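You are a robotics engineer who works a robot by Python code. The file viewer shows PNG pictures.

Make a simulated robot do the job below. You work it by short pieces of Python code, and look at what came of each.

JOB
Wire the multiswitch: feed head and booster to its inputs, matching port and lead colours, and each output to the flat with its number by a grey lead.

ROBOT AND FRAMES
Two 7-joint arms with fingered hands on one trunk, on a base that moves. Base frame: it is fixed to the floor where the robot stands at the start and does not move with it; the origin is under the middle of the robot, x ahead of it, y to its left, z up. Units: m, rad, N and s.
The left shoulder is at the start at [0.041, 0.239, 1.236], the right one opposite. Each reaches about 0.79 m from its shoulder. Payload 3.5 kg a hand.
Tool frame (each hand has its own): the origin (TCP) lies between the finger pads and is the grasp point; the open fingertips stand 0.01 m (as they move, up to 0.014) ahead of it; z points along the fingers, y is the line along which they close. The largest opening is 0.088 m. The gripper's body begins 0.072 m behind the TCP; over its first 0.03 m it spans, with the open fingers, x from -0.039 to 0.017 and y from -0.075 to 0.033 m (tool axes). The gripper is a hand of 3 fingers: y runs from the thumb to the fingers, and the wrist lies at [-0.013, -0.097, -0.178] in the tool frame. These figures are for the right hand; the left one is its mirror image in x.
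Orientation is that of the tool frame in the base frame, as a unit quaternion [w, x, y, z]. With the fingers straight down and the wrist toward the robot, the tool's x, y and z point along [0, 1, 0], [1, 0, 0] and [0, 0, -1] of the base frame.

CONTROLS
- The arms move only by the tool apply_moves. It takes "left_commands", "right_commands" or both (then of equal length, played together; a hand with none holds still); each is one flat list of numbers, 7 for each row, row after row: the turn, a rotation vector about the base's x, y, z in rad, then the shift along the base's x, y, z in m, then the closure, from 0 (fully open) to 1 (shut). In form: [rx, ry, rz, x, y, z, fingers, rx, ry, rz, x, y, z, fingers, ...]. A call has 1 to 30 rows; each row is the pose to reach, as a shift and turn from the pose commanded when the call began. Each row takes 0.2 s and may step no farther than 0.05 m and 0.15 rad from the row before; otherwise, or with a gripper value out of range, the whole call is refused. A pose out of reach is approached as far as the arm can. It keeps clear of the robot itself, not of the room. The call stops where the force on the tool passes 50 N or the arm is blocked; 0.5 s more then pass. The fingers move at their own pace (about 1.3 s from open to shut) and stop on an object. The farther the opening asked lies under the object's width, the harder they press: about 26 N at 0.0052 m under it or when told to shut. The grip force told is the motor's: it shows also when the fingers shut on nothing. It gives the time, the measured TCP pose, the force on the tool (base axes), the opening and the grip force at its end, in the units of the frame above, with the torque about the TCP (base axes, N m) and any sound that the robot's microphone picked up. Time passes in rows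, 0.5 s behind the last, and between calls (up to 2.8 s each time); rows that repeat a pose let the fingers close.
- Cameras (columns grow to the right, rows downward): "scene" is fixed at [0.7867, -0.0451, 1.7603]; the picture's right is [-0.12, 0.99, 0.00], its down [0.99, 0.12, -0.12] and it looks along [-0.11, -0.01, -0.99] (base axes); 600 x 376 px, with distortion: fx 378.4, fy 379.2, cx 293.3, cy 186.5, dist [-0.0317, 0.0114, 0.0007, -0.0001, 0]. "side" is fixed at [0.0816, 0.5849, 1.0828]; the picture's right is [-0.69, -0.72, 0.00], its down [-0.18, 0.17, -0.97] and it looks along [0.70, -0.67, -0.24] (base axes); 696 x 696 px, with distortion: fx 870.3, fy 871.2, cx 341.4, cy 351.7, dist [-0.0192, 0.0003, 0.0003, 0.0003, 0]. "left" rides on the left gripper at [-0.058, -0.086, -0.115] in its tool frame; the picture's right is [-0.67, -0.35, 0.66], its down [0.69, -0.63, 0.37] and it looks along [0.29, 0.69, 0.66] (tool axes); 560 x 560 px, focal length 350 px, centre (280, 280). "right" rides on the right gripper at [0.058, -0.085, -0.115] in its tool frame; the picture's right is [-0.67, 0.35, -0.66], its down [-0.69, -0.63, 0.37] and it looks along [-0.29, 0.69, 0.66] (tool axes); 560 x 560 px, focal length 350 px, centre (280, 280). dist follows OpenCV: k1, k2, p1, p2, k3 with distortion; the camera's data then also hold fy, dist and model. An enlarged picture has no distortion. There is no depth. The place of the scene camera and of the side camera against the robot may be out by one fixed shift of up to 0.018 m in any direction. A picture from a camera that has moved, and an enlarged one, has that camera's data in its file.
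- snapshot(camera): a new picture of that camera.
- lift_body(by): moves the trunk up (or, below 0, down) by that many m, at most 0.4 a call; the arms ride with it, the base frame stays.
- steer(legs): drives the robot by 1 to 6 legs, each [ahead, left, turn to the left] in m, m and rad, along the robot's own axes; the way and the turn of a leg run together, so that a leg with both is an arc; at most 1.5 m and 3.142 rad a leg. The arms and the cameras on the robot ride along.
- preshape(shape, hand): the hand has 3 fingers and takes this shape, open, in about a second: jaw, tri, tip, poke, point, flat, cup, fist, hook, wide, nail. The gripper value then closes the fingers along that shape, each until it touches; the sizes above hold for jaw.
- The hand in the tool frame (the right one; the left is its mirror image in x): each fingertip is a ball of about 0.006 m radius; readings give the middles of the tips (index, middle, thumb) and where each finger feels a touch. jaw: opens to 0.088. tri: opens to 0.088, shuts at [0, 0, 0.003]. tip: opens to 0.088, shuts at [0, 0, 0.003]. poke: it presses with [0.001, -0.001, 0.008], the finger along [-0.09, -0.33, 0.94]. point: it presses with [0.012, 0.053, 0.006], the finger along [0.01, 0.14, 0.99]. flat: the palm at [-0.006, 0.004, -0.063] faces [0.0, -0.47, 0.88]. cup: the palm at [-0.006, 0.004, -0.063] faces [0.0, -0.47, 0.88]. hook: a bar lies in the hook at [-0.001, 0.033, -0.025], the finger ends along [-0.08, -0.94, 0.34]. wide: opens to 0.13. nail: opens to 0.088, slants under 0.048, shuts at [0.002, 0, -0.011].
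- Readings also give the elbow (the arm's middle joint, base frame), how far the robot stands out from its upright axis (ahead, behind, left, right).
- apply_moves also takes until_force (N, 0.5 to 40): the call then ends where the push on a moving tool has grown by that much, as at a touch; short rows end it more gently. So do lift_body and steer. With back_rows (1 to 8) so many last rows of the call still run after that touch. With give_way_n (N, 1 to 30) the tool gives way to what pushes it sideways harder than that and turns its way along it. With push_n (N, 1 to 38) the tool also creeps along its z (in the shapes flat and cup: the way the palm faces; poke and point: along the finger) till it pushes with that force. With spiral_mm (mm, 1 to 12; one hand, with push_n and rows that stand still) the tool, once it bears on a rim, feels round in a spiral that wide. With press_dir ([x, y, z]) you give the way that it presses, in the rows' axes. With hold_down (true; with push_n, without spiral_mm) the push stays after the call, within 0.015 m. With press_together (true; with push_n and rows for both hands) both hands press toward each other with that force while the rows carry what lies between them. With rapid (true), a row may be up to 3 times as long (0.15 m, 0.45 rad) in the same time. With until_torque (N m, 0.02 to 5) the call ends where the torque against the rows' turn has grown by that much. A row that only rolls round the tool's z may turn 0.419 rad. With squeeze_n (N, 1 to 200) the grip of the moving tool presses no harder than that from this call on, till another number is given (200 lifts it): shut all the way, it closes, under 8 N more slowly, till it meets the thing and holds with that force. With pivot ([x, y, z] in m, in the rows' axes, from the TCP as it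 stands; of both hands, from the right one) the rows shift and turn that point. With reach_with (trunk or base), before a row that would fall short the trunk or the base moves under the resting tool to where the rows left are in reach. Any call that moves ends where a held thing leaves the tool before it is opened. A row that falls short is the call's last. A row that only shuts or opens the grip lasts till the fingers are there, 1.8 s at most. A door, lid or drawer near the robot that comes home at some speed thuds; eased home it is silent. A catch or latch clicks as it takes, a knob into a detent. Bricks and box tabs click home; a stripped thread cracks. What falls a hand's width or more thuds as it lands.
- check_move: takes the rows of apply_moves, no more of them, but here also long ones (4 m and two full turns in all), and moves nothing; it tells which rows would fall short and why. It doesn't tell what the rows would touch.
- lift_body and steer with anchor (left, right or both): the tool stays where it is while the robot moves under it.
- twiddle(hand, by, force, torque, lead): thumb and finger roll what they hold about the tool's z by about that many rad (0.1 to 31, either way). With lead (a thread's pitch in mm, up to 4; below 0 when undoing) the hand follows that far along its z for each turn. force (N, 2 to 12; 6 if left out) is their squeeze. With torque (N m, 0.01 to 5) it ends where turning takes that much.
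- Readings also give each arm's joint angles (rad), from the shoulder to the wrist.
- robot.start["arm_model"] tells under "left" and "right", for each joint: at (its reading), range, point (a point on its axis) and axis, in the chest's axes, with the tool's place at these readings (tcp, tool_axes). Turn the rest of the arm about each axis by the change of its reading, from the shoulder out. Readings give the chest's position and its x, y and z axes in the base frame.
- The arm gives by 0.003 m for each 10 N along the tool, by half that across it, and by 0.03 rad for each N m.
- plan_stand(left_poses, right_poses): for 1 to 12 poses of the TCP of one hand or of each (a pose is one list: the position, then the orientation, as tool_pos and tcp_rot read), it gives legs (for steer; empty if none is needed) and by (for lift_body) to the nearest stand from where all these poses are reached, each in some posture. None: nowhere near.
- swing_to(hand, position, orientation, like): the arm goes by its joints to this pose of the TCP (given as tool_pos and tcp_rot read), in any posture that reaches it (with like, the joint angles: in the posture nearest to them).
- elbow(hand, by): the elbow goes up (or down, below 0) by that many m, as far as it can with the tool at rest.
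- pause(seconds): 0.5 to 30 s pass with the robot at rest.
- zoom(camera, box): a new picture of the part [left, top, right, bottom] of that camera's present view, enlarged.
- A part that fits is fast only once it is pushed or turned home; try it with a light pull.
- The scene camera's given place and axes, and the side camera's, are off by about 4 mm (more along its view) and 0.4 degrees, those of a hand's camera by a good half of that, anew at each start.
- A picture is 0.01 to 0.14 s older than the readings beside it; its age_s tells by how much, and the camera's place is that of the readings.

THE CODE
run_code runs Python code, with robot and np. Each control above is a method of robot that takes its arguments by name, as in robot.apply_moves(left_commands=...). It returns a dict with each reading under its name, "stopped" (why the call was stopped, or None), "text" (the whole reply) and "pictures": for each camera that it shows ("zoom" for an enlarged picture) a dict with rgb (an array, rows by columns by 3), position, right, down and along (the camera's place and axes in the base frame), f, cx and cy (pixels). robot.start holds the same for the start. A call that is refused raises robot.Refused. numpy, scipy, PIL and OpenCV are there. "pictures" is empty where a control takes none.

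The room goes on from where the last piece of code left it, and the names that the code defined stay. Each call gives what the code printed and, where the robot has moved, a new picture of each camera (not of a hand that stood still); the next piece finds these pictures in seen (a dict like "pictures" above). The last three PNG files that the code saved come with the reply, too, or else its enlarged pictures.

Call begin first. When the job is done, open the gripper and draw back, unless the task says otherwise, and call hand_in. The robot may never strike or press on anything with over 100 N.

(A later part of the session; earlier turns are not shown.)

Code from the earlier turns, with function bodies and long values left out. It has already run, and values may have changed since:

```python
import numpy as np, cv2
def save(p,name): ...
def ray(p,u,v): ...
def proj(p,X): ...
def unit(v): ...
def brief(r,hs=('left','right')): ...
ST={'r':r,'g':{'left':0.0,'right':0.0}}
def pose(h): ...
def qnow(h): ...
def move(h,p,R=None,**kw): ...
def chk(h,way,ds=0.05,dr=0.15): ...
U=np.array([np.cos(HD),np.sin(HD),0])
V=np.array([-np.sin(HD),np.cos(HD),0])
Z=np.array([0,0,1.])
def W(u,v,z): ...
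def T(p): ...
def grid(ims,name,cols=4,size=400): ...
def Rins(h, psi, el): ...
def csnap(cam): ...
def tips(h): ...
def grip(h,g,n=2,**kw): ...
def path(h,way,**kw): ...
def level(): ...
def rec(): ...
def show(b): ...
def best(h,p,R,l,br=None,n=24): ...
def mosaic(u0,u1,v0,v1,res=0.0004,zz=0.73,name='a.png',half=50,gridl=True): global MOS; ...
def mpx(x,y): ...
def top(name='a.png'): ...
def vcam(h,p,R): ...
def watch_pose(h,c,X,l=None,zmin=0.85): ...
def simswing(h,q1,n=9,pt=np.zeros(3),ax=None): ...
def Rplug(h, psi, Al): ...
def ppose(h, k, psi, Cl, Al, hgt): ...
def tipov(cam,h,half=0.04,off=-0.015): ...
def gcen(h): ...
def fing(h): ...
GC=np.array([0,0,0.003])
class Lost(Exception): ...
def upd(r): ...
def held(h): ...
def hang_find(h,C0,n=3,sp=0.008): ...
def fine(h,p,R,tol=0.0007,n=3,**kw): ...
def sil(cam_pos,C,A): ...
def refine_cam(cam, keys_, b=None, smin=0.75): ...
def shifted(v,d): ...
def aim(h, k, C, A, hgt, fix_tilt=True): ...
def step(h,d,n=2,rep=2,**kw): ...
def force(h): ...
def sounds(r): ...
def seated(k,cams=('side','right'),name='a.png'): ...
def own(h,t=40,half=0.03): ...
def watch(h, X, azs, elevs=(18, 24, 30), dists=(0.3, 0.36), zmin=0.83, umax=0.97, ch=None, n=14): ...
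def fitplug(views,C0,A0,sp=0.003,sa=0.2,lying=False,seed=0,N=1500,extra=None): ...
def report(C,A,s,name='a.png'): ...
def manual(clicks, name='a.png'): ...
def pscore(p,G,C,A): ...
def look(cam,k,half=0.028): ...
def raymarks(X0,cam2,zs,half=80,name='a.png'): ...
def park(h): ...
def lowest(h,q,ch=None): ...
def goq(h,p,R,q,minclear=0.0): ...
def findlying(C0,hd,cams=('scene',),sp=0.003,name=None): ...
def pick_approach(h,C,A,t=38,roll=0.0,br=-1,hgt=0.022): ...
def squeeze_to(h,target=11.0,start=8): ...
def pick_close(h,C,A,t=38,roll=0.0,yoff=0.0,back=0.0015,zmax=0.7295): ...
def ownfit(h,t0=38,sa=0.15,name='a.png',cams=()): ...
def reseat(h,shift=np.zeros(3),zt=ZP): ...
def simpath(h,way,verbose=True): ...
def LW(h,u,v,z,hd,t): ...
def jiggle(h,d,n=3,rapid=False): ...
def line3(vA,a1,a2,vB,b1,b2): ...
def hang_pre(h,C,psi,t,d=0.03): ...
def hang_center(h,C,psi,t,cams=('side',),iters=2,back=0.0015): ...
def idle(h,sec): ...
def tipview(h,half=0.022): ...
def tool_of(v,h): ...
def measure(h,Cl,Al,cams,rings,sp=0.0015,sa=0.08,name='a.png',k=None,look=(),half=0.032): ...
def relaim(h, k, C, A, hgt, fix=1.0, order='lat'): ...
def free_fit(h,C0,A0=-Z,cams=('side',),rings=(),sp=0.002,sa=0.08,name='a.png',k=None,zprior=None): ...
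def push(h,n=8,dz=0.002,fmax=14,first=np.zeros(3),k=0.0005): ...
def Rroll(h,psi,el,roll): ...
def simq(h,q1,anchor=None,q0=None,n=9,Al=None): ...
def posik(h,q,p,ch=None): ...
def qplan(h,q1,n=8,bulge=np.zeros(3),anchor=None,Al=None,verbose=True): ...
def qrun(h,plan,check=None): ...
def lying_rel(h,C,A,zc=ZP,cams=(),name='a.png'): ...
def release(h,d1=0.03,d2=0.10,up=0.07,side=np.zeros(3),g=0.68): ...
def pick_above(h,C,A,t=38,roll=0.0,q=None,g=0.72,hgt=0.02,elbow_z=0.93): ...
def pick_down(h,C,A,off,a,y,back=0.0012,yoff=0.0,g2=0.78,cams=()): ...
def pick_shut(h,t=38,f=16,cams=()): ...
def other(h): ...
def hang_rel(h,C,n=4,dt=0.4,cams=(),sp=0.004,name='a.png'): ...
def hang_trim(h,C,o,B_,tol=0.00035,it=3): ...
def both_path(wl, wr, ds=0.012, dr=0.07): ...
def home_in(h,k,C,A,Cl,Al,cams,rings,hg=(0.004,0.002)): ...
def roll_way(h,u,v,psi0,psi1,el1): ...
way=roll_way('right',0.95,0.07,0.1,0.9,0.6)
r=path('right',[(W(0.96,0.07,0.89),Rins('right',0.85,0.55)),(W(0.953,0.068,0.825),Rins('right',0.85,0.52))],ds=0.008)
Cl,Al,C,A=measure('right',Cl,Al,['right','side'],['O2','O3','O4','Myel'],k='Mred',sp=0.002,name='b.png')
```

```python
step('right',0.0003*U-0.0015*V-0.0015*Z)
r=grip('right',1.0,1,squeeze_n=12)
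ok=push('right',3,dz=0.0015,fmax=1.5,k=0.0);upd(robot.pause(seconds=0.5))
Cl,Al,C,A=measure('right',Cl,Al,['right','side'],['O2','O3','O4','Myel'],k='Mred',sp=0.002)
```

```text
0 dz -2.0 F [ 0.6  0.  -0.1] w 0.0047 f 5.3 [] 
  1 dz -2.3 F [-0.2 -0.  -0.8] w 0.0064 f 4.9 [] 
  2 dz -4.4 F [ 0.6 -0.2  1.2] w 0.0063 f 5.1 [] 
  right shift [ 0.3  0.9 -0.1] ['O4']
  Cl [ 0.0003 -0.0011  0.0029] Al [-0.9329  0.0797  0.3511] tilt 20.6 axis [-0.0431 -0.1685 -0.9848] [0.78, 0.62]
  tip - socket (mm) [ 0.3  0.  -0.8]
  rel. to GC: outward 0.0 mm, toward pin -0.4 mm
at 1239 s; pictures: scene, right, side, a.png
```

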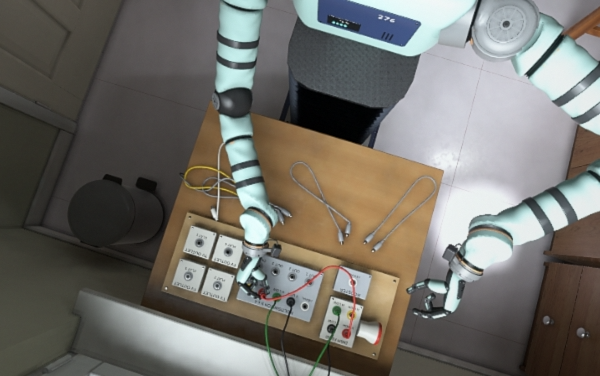

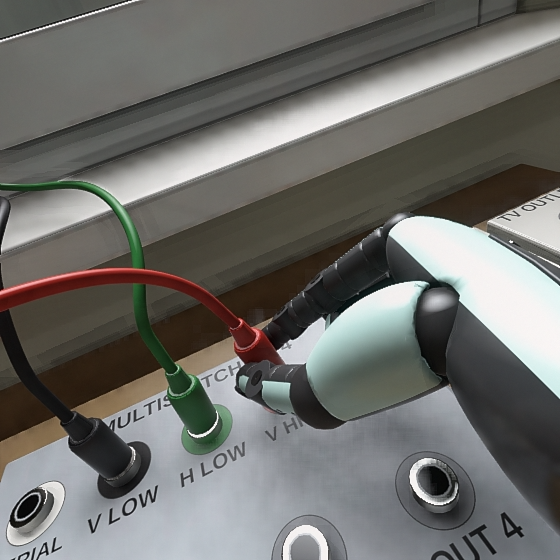

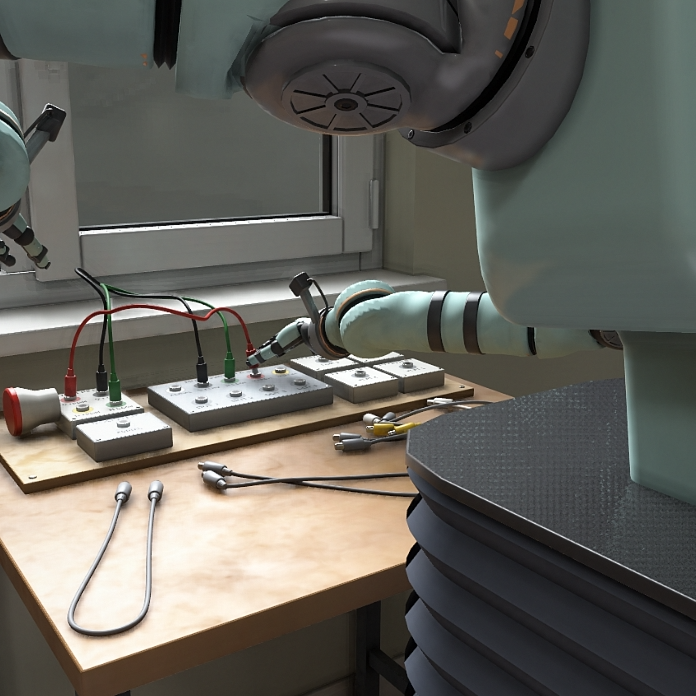

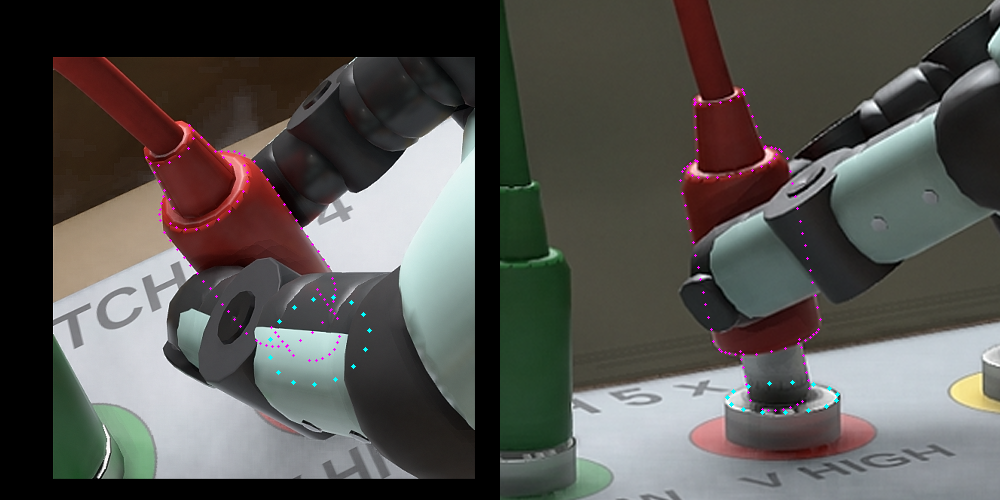

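```python
def twist_step(h,d,w,n=4,pivot=None):
    cmd=[]
    for i in list(range(1,n+1))+[n,n]: cmd+=[float(x) for x in np.array(w)*i/n]+[float(x) for x in np.array(d)*i/n]+[ST['g'][h]]
    kw={} if pivot is None else dict(pivot=[float(x) for x in pivot])
    r=upd(robot.apply_moves(**{h+'_commands':cmd},**kw));print('  F',np.round(force(h),1),r[h+'_finger_force'],sounds(r),r['stopped']);return r
p,R=pose('right')
twist_step('right',0.021*np.r_[A[:2],0]-0.0012*Z,np.zeros(3))
ax=np.cross(Z,unit(R[:,2]*[1,1,0]))
twist_step('right',-0.0008*Z,ax*np.radians(6),pivot=R@GC)
upd(robot.pause(seconds=0.5))
Cl,Al,C,A=measure('right',Cl,unit(np.array([-0.82,0,0.57])),['right','side'],['O2','O3','O4','Myel'],k='Mred',sp=0.002,sa=0.15)
```

```text
F [0.1 1.  1.2] 8.8 [] None
  F [-0.7  0.8  1.8] 12.4 [] None
  right shift [ 0.6  0.8 -0. ] ['O4']
  Cl [ 0.0022 -0.0012  0.0013] Al [-0.7813 -0.0527  0.6219] tilt 38.5 axis [-0.0038  0.0732 -0.9973] [0.76, 0.54]
  tip - socket (mm) [-0.6  0.5 -1.2]
  rel. to GC: outward -0.0 mm, toward pin -2.7 mm
at 1244 s; pictures: scene, right, side, a.png
```

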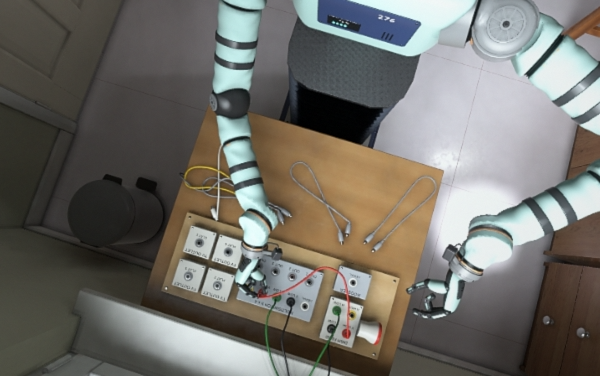

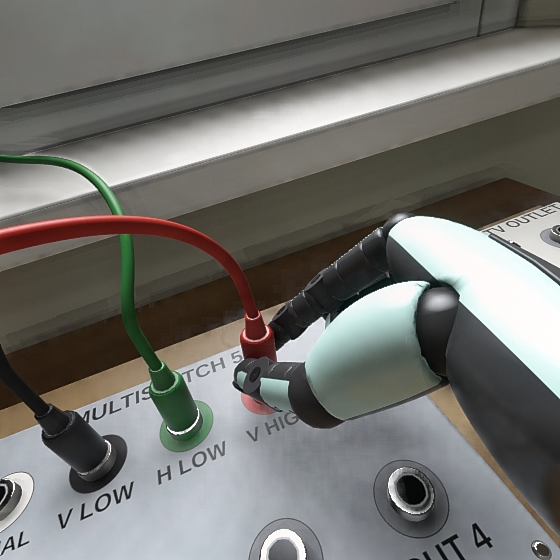

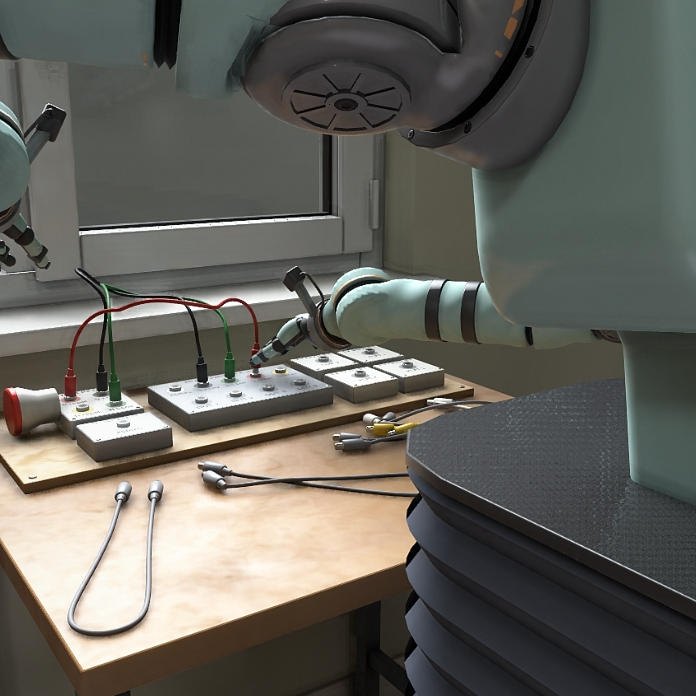

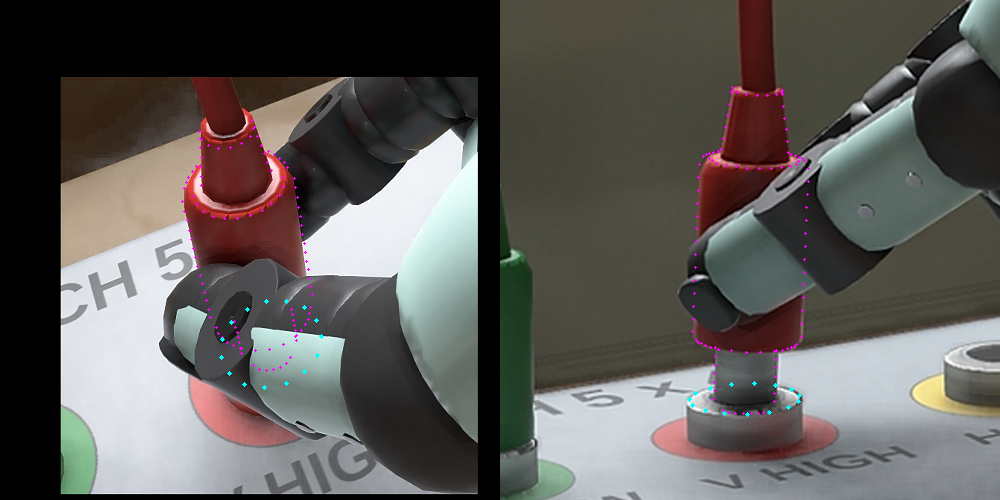

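```python
ok=push('right',10,dz=0.0018,fmax=14,first=0.0014*V);print(ok)
grid([look('right','Mred'),look('side','Mred')],'a.png',2,500)
```

```text
0 dz -0.7 F [-0.6 -0.1  2.8] w 0.0055 f 12.1 [] 
  1 dz -2.3 F [-1. -0.  4.] w 0.0054 f 12.2 [] 
  2 dz -1.3 F [ 1.9 -1.7  6.3] w 0.0049 f 11.4 [] 
  3 dz -4.2 F [ 1.5 -1.7  7.1] w 0.0053 f 12.0 [] 
  4 dz -4.0 F [ 0.2 -1.3 10.7] w 0.0053 f 11.8 [] 
  5 dz -6.3 F [-0.4  0.4  9.9] w 0.0052 f 12.2 [] 
  6 dz -8.0 F [-1.3  0.7  9.4] w 0.0053 f 13.0 ['heard: snap'] 
True
at 1252 s; pictures: scene, right, side, a.png
```

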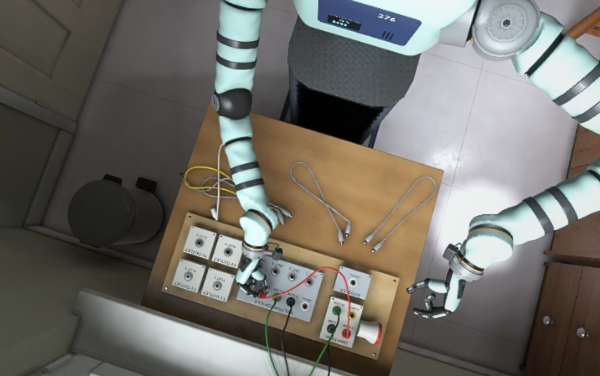

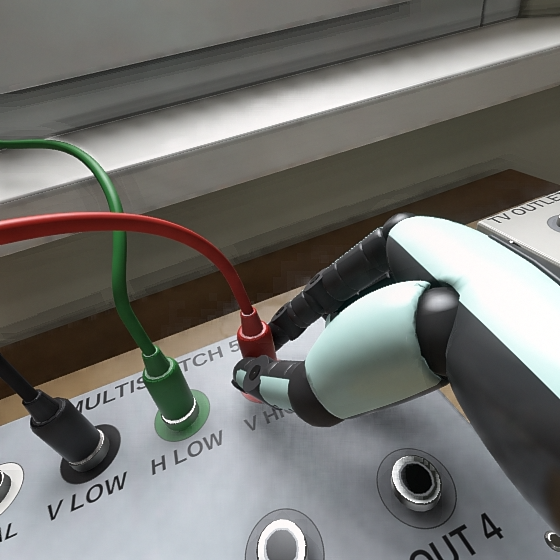

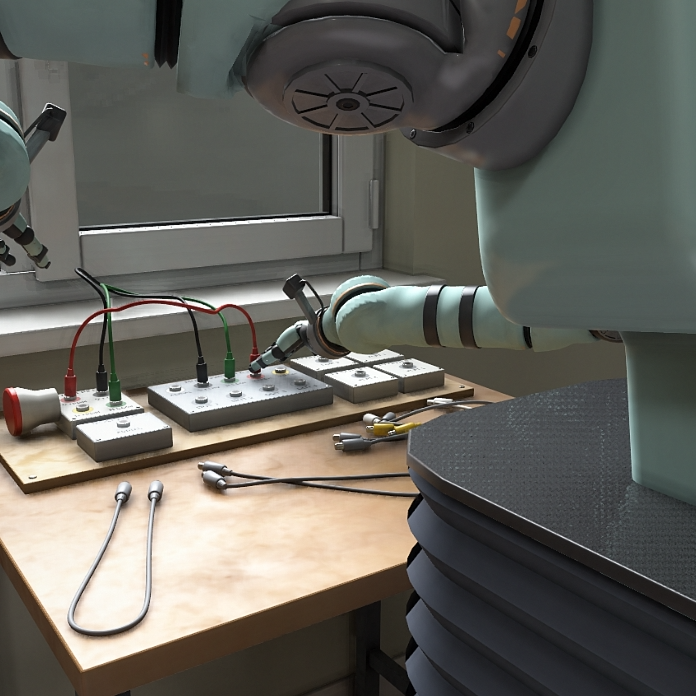

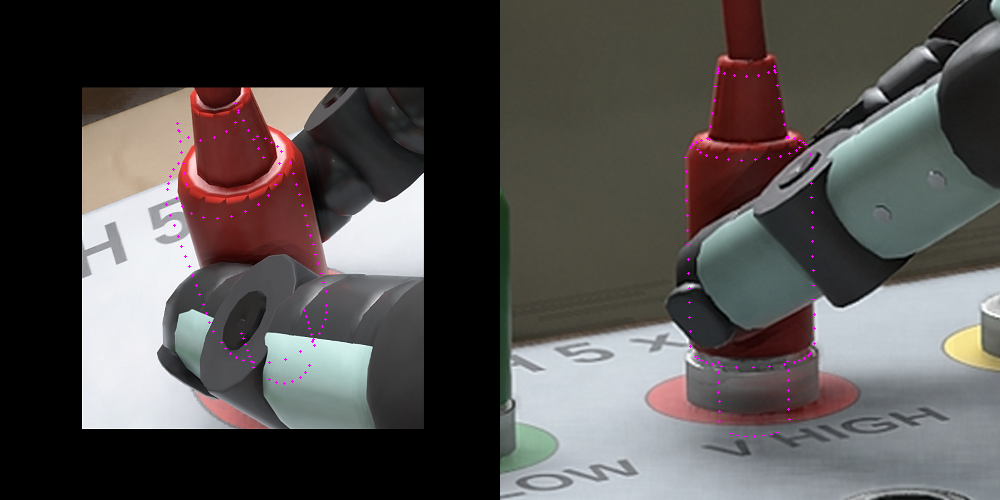

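```python
a0=look('side','Mred',0.02)
r=step('right',-0.002*Z-0.0005*U);print(force('right'),sounds(r));a1=look('side','Mred',0.02)
release('right')
a2=look('side','Mred',0.02);a3=look('side','Dred',0.02);a4=look('side','Mgrn',0.02);a5=look('side','Mblk',0.02)
grid([a0,a1,a2,a3,a4,a5],'a.png',3,450)
move('right',W(0.80,-0.20,0.95),Rins('right',0.9,0.75))
```

```text
[-0.8657  0.6752 11.22  ] []
off by 0.0052 0.003
released [ 1.6 -0.2 -0.7] []
off by 0.0043 0.005
at 1261 s; pictures: scene, right, side, a.png
```

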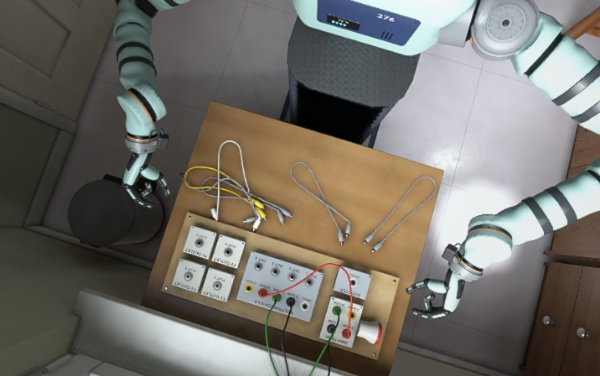

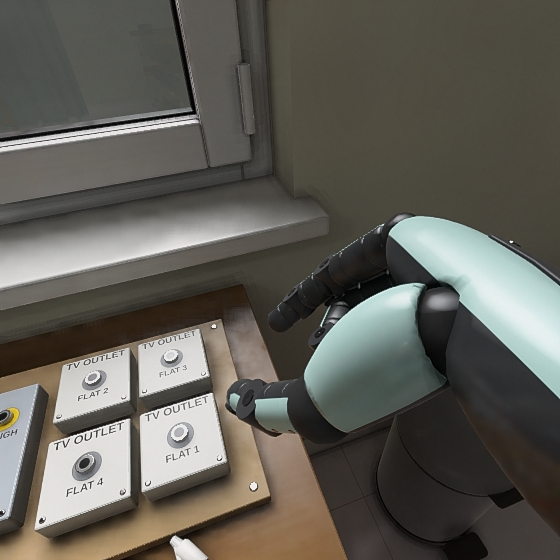

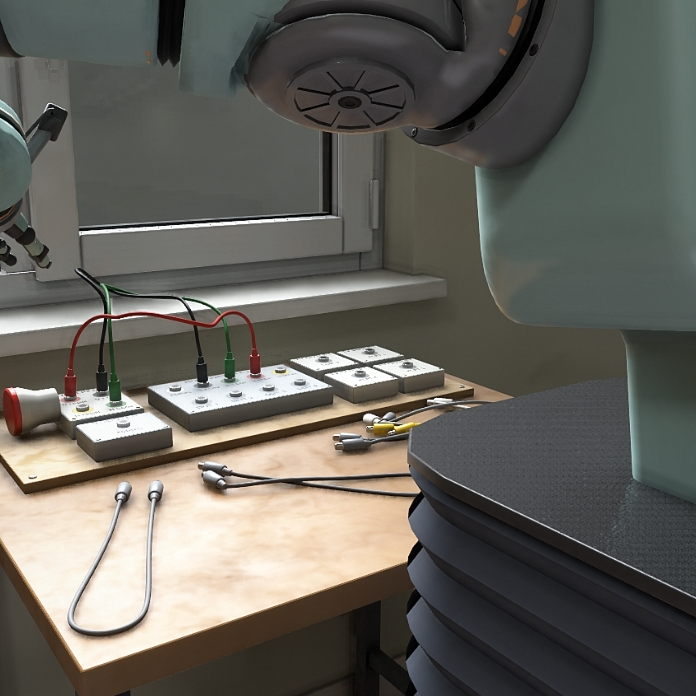

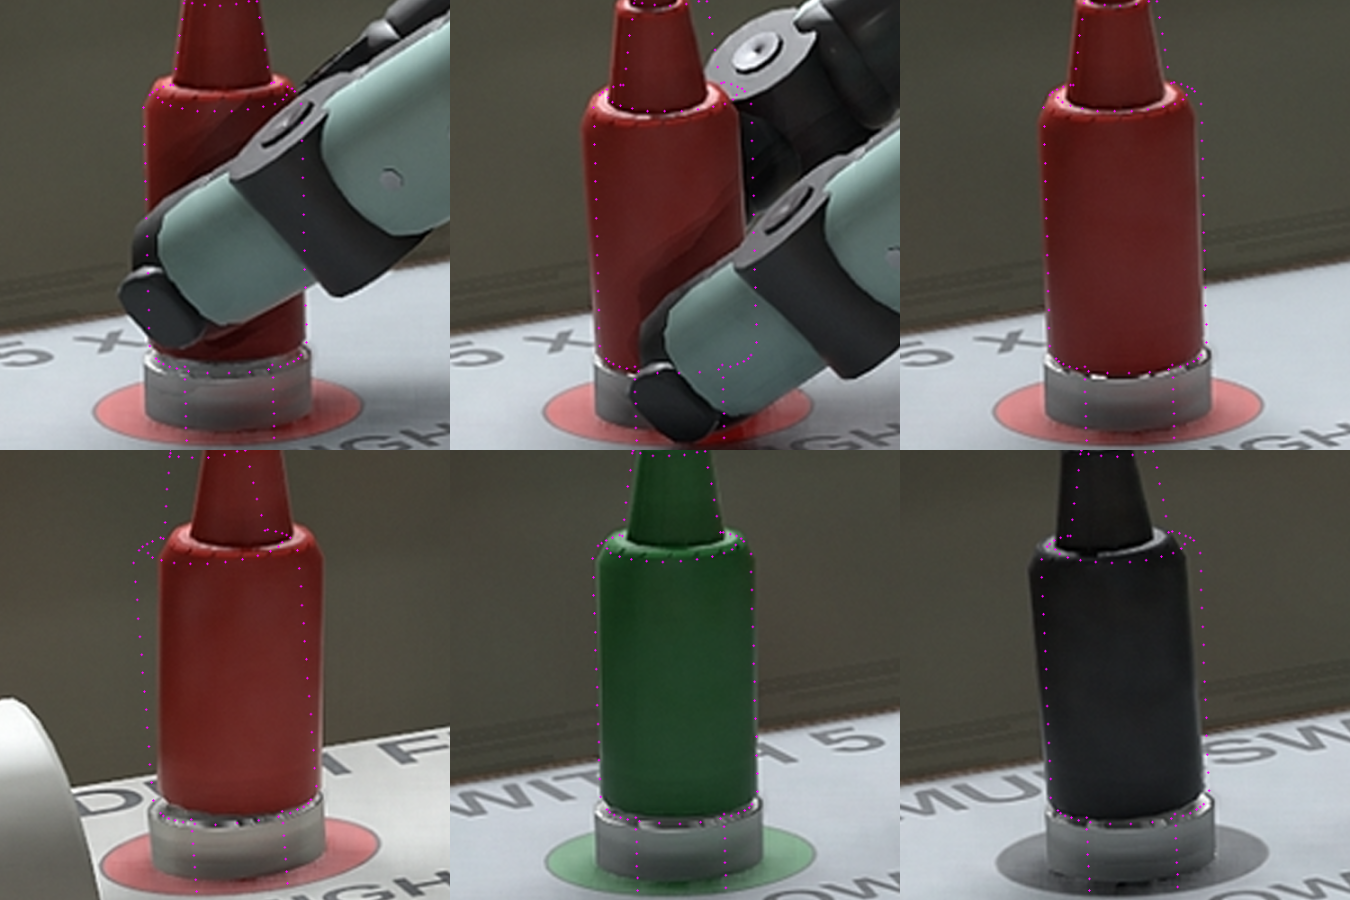

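```python
def cmask(im,col):
    im=im.astype(int);r,g,b=im[...,0],im[...,1],im[...,2]
    if col=='red': return (r>1.9*g)&(r>1.9*b)&(r>60)
    if col=='green': return (g>1.35*r)&(g>1.25*b)&(g>40)
    if col=='yellow': return (r>1.9*b)&(g>1.8*b)&(g>0.78*r)&(r>90)
def trace(col,c1='scene',c2='side',zr=(0.79,1.05),box=None):
    a=csnap(c1);b=csnap(c2);m1=cmask(a['rgb'],col);m2=cv2.dilate(cmask(b['rgb'],col).astype(np.uint8),np.ones((2,2)))
    out=[];zs=np.arange(*zr,0.002)
    for y,x in zip(*np.nonzero(m1)):
        o,d=ray(a,x,y);X=o+((zs-o[2])/d[2])[:,None]*d;uv=np.round(proj(b,X)).astype(int)
        ok=(uv[:,0]>=0)&(uv[:,0]<m2.shape[1])&(uv[:,1]>=0)&(uv[:,1]<m2.shape[0]);hit=np.zeros(len(zs),bool);hit[ok]=m2[uv[ok,1],uv[ok,0]]>0
        if hit.any() and np.ptp(zs[hit])<0.015: out.append(T(X[hit].mean(0)))
    out=np.array(out)
    for v0 in np.arange(0.32,-0.16,-0.02):
        s=out[np.abs(out[:,1]-v0)<0.01]
        if len(s): print(np.round(np.median(s,0),3),len(s),'u range',np.round([s[:,0].min(),s[:,0].max()],3))
    return out
P=trace('red')
```

```text
[0.962 0.281 0.855] 45 u range [0.881 0.974]
[0.884 0.266 0.874] 7 u range [0.88  0.887]
[0.844 0.179 0.861] 13 u range [0.836 0.849]
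[0.941 0.077 0.822] 13 u range [0.937 0.947]
[0.951 0.068 0.791] 5 u range [0.948 0.954]
at 1261 s; pictures: none, as the robot has not moved
```

```python
move('right',W(0.80,-0.22,1.03));move('left',W(0.78,0.36,1.05))
r=upd(robot.lift_body(by=float(-0.19-level())*0.93));print(level())
def Rfork(h,psi,el):
    d=np.cos(psi)*U+np.sin(psi)*V;z_=np.cos(el)*d-np.sin(el)*Z;y_=-(np.sin(el)*d+np.cos(el)*Z)
    return np.array([np.cross(y_,z_),y_,z_]).T
way=[(W(0.79,0.225,0.875),Rfork('left',-0.3,0.25)),(W(0.865,0.205,0.86),Rfork('left',-0.3,0.2)),(W(0.895,0.20,0.905),Rfork('left',-0.3,0.05)),(W(0.96,0.195,0.945),Rfork('left',-0.3,-0.1)),(W(1.02,0.19,0.952),Rfork('left',-0.3,-0.2)),(W(1.09,0.185,0.935),Rfork('left',-0.25,-0.25))]
for p_,R_ in way: print(show(best('left',p_,R_,level(),br=-1,n=12)))
simpath('left',way);print(chk('left',way)['text'][:300])
```

```text
off by 0.0057 0.0
-0.1937000000000002
0.54 q=[ 1.12  0.91 -0.74  2.28  1.36 -1.91 -1.5 ] elbow=[0.58 0.52 0.93]
0.03 q=[ 1.16  0.79 -0.77  1.98  1.17 -1.7  -1.74] elbow=[0.6  0.49 0.91]
0.01 q=[ 1.21  0.78 -0.74  1.93  1.06 -1.59 -1.79] elbow=[0.6  0.48 0.93]
0.00 q=[ 1.25  0.67 -0.65  1.7   0.89 -1.4  -2.02] elbow=[0.62 0.45 0.92]
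0.00 q=[ 1.35  0.63 -0.73  1.42  0.76 -1.09 -2.13] elbow=[0.63 0.43 0.94]
0.01 q=[ 1.49  0.47 -0.79  0.94  0.65 -0.76 -2.27] elbow=[0.65 0.37 0.96]
   [0.79 0.22 0.88] [ 0.5  -0.37  0.21  2.24  0.56 -1.82  2.97] err 0.1027 clear 0.026 elbow [0.41 0.23 0.76]
   [0.86 0.2  0.86] [ 0.82 -0.37  0.39  1.91  0.48 -1.76  2.97] err 0.0783 clear -0.013 elbow [0.49 0.22 0.79]
   [0.9 0.2 0.9] [ 0.95 -0.37  0.45  1.86  0.47 -1.69  2.97] err 0.0646 clear 0.007 elbow [0.51 0.21 0.81]
   [0.96 0.19 0.94] [ 1.2  -0.37  0.61  1.64  0.34 -1.54  2.97] err 0.0322 clear 0.055 elbow [0.56 0.2  0.86]
   [1.02 0.19 0.95] [ 1.34 -0.36  0.7   1.41  0.16 -1.29  2.97] err 0.0 clear 0.084 elbow [0.57 0.19 0.89]
   [1.09 0.18 0.94] [ 1.47 -0.18  0.72  0.92  0.03 -0.87  2.97] err 0.0001 clear 0.093 elbow [0.62 0.23 0.92]
left hand would fall short: row 1, 2, 3, 4, 5 (row 1: the arm would meet the robot's body; short by 0.066 m and 0.785 rad; another posture of the arm reaches the last pose; with reach_with the robot looks for a place from which the rows are in reach)
left fingertips at the last pose, as now bent (ba
at 1266 s; pictures: scene, right, left, side
```

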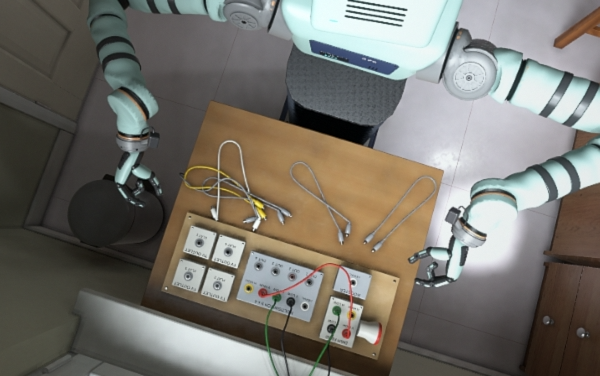

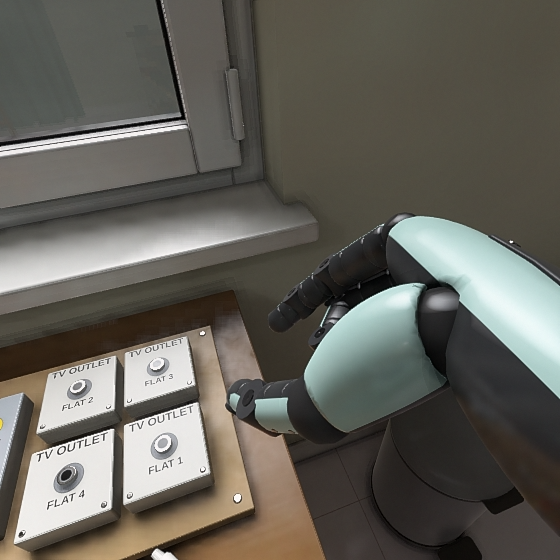

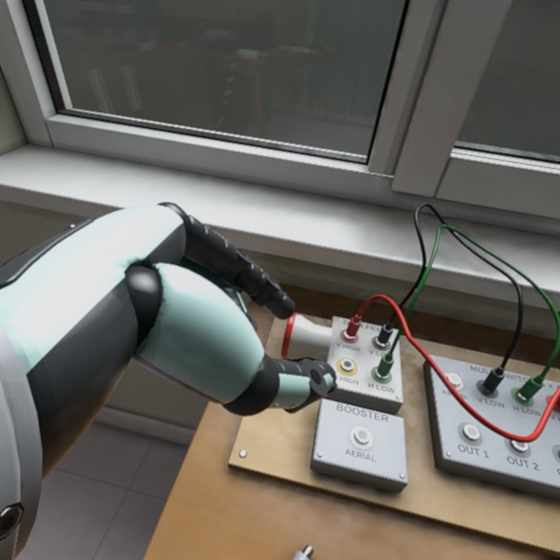

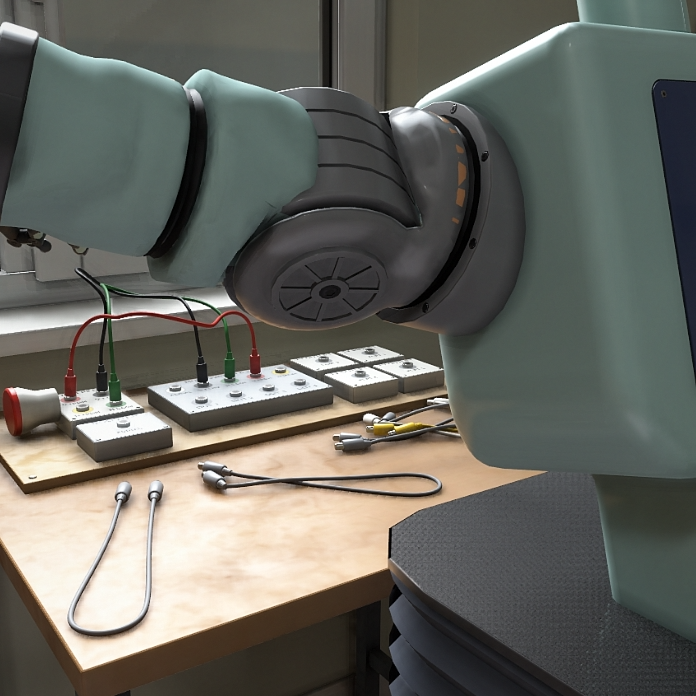

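```python
p_,R_=W(0.82,0.27,1.03),Rfork('left',-0.3,0.2)
b_=best('left',p_,R_,level(),br=-1,n=16);print(show(b_));simq('left',b_[1],n=6)
grip('left',0.5,2)
goq('left',p_,R_,b_[1])
print(chk('left',[(W(0.79,0.23,0.96),way[0][1])]+way)['text'][:200])
r=path('left',[(W(0.79,0.23,0.96),way[0][1]),way[0]]);brief(r,('left',));print([T(t_) for t_ in tips('left')])
```

```text
0.23 q=[ 1.29  0.9  -0.33  2.14  1.88 -2.31 -1.51] elbow=[0.6  0.51 0.97]
  0.00 [0.77 0.36 0.97] fingers [ 0.42 -0.64 -0.65] tail [-0.02  0.01  1.  ] dist 0.000 clear 0.22
  0.20 [0.78 0.36 0.96] fingers [ 0.31 -0.23 -0.92] tail [-0.22 -0.58  0.79] dist 0.000 clear 0.20
  0.40 [0.79 0.36 0.96] fingers [ 0.37  0.25 -0.9 ] tail [-0.58 -0.76  0.29] dist 0.000 clear 0.20
  0.60 [0.8  0.35 0.98] fingers [ 0.62  0.48 -0.62] tail [-0.92 -0.37 -0.14] dist 0.000 clear 0.22
  0.80 [0.81 0.32 1.  ] fingers [ 0.91  0.26 -0.31] tail [-0.9   0.38 -0.21] dist 0.000 clear 0.20
  1.00 [0.82 0.27 1.03] fingers [ 0.94 -0.29 -0.2 ] tail [-0.4   0.91  0.13] dist 0.000 clear 0.22
every row is in reach
left fingertips at the last pose, as now bent (base frame): [[1.115, -0.018, 0.908], [1.066, -0.004, 0.927], [1.1, -0.011, 0.963]]
stopped: None | base [0.259, 0.0597, -0.177] chest [0.3186, 0.051, 1.0382] out [0.584, 0.243, 0.496, 0.606]
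  left [0.8182, 0.0797, 0.8756] [0.318, -0.412, 0.674, -0.525] F [0.4, 0.3, 0.2] w 0.0442 0.0 elbow [0.6717, 0.4235, 0.9733] q [1.276, 1.038, -0.916, 2.295, 1.351, -1.747, -1.44]
[array([0.7877, 0.2258, 0.8476]), array([0.7516, 0.2294, 0.8883]), array([0.7993, 0.2235, 0.9033])]
at 1272 s; pictures: scene, left, side
```

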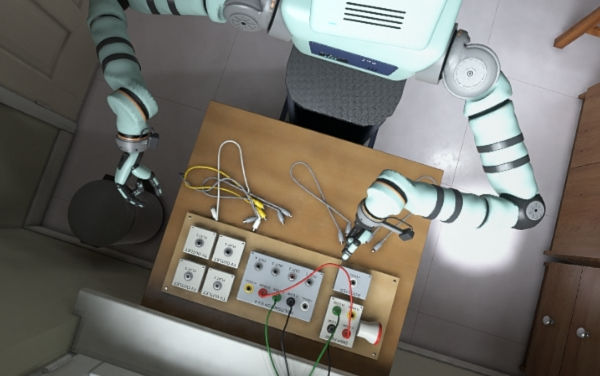

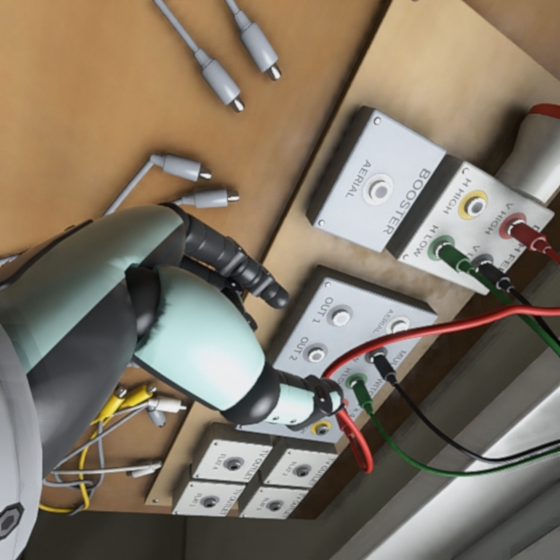

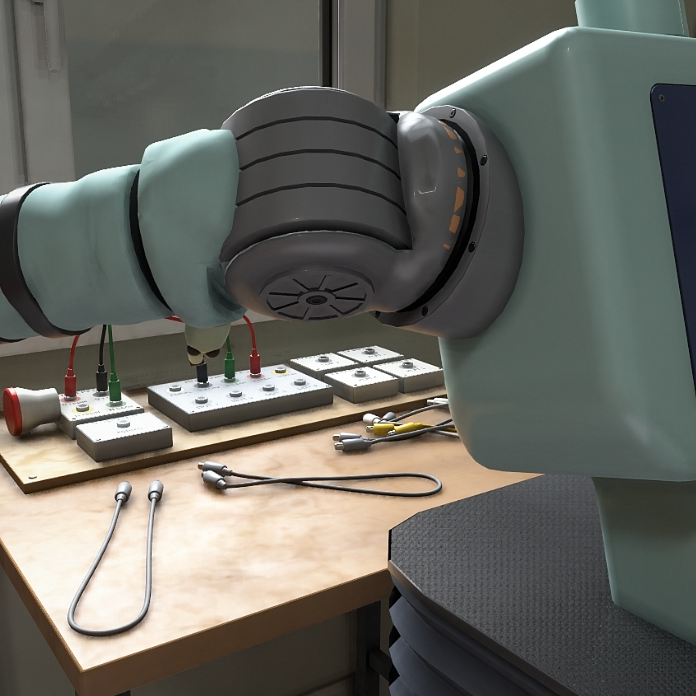

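```python
r=path('left',[way[1]],ds=0.012)
r=grip('left',1.0,6,squeeze_n=3);fing('left')
r=path('left',way[2:4],ds=0.01,until_force=3);print(force('left'))
a=csnap('scene');save(a,'a.png')
r=path('left',way[4:],ds=0.01,until_force=3);print(force('left'),T(pose('left')[0]))
```

```text
t 1276.8 w 0.0003 f 3.2 tips [[-0.0012, 0.0031, 0.0027], [0.0015, -0.0047, 0.0044]] touch None F [-0.15, 0.02, -0.03]
[ 0.108  -0.5902  0.5   ]
[ 0.5458 -0.2051 -0.1   ] [1.0913 0.1864 0.9373]
at 1289 s; pictures: scene, left, side, a.png
```

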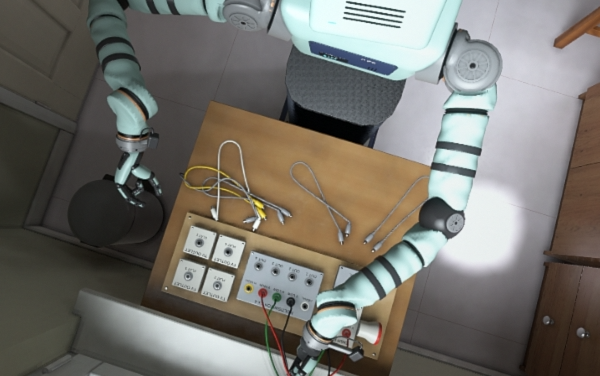

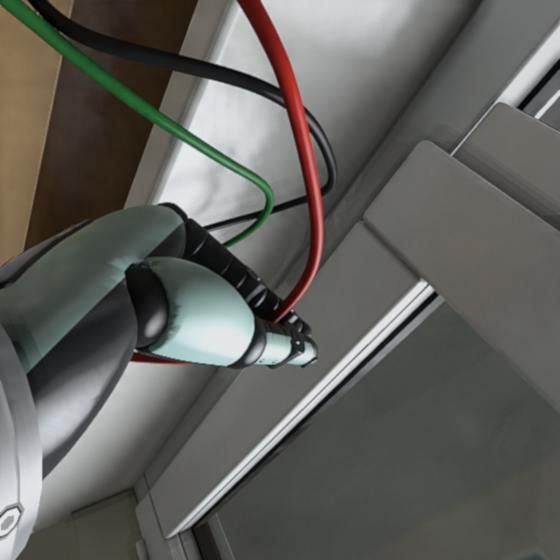

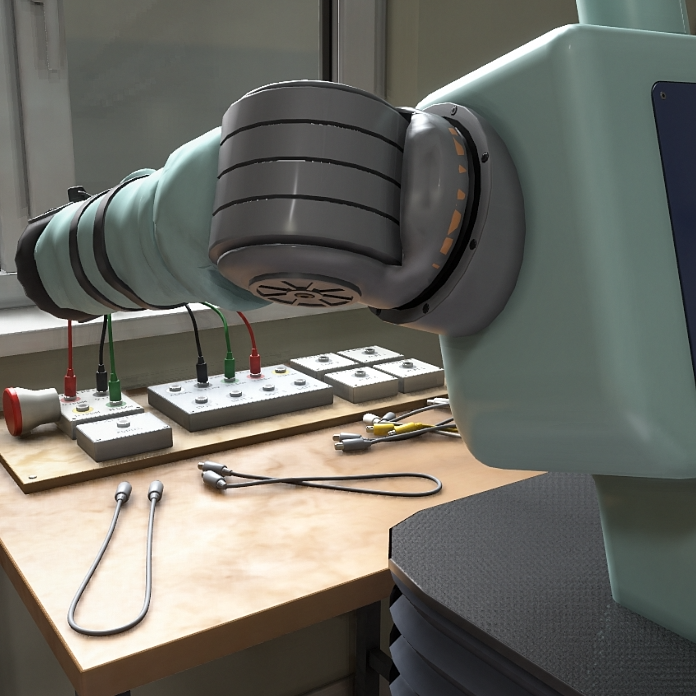

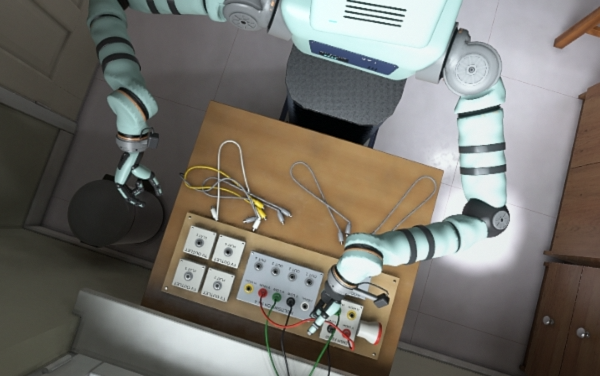

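```python
ST['g']['left']=0.45;ST['r']=robot.apply_moves(left_commands=[0,0,0,0,0,0,0.45]*4)
r=path('left',[(W(1.06,0.19,0.94),Rfork('left',-0.25,0.1)),(W(1.01,0.20,0.945),Rfork('left',-0.3,0.35))],ds=0.01,until_force=3);print(force('left'))
a=csnap('left');save(a,'a.png')
r=path('left',[(W(0.92,0.23,0.97),Rfork('left',-0.3,0.3))],ds=0.015,until_force=3);print(force('left'),sounds(r))
```

```text
[ 0.3658  0.7786 -0.1   ]
[ 1.136  -0.0971 -2.9   ] []
at 1299 s; pictures: scene, left, side, a.png
```

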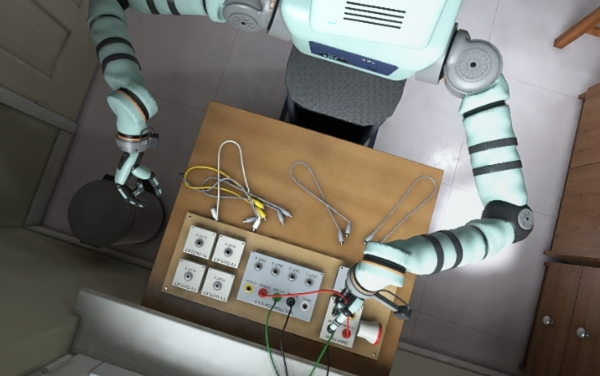

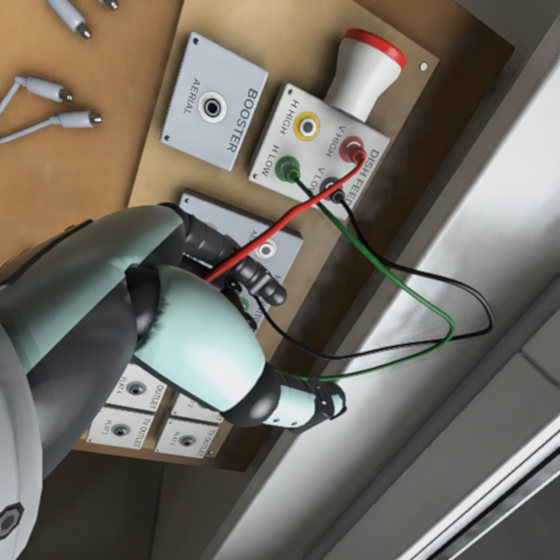

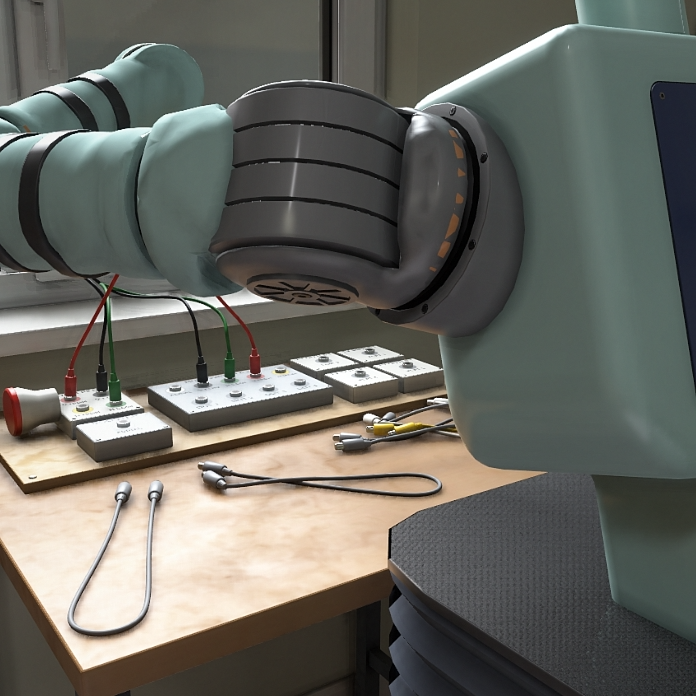

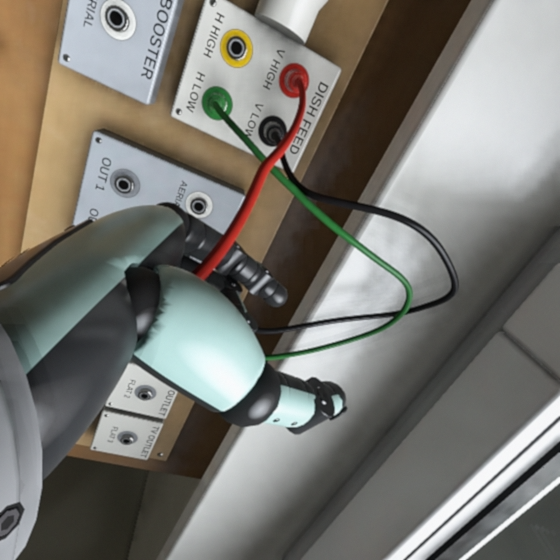

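```python
r=path('left',[(W(0.96,0.21,0.945),Rfork('left',-0.3,0.3)),(W(1.01,0.20,0.94),Rfork('left',-0.3,0.2)),(W(1.075,0.185,0.935),Rfork('left',-0.25,-0.05))],ds=0.012);print(force('left'))
grip('left',0.0,5);print([T(t_) for t_ in tips('left')])
w2=[(W(1.085,0.185,0.935),Rfork('left',-0.25,0.3)),(W(1.07,0.185,0.935),Rfork('left',-0.25,0.55))]
print(chk('left',w2)['text'][:400])
```

```text
[1.0017 0.0816 0.    ]
[array([1.0788, 0.1832, 0.887 ]), array([1.0336, 0.1865, 0.9364]), array([1.0728, 0.1855, 0.9864])]
left hand would fall short: row 2 (row 2: the arm is stretched; short by 0.012 m and 0.279 rad; no clear posture reaches the last pose from here; it does with the base 0.1 m ahead and 0.0 to the left; it does with the tool turned by [-0.209, -0.471, 0.0] rad about the base axes; with reach_with the robot looks for a place from which the rows are in reach)
left fingertips at the last pose, as now b
at 1309 s; pictures: scene, left, side
```

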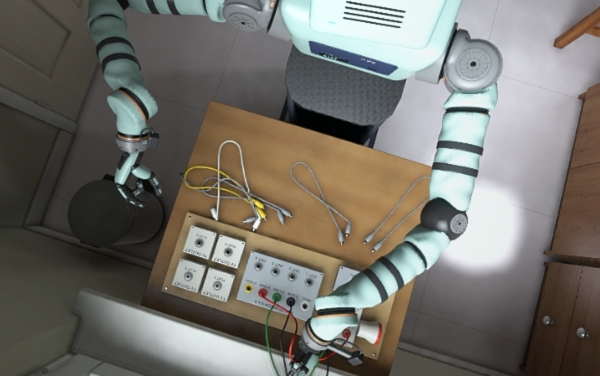

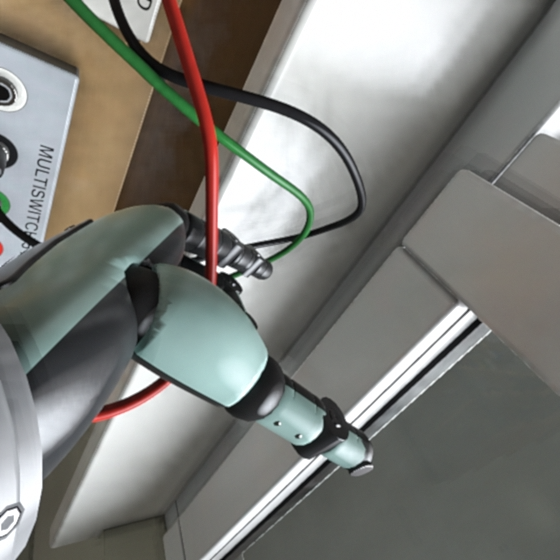

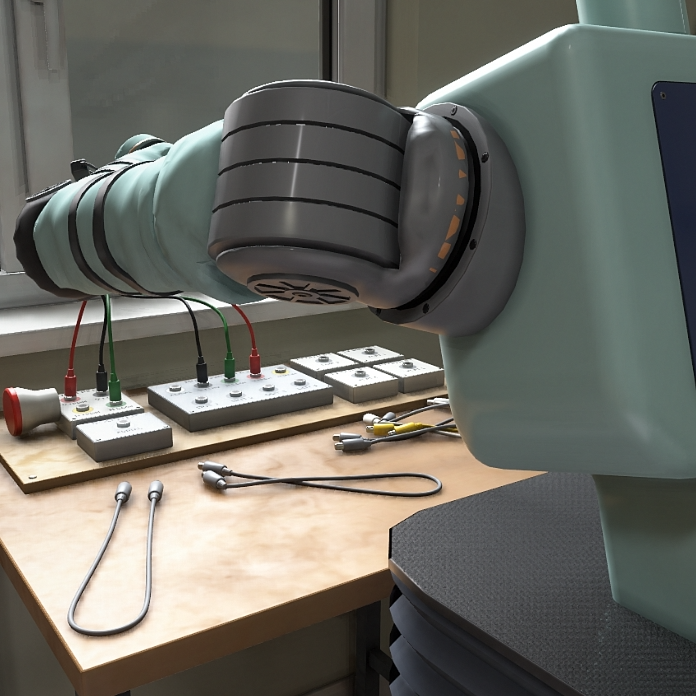

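```python
r=path('left',[(W(1.08,0.187,0.918),Rfork('left',-0.2,0.1)),(W(1.08,0.187,0.903),Rfork('left',-0.2,0.22))],ds=0.008,until_force=3);print(force('left'),[T(t_) for t_ in tips('left')])
jiggle('left',0.004*Z,3)
a=csnap('left');save(a,'a.png')
r=path('left',[(W(1.03,0.195,0.905),Rfork('left',-0.2,0.4))],ds=0.008,until_force=3);print(force('left'),[T(t_) for t_ in tips('left')])
```

```text
[ 0.8673  0.2604 -0.2   ] [array([1.0717, 0.1919, 0.8532]), array([1.0418, 0.1893, 0.9133]), array([1.0932, 0.1868, 0.9515])]
[ 0.8949 -0.4462  0.4   ] [array([1.0115, 0.1969, 0.8574]), array([0.9924, 0.1923, 0.9216]), array([1.0497, 0.1888, 0.9502])]
at 1316 s; pictures: scene, left, side, a.png
```

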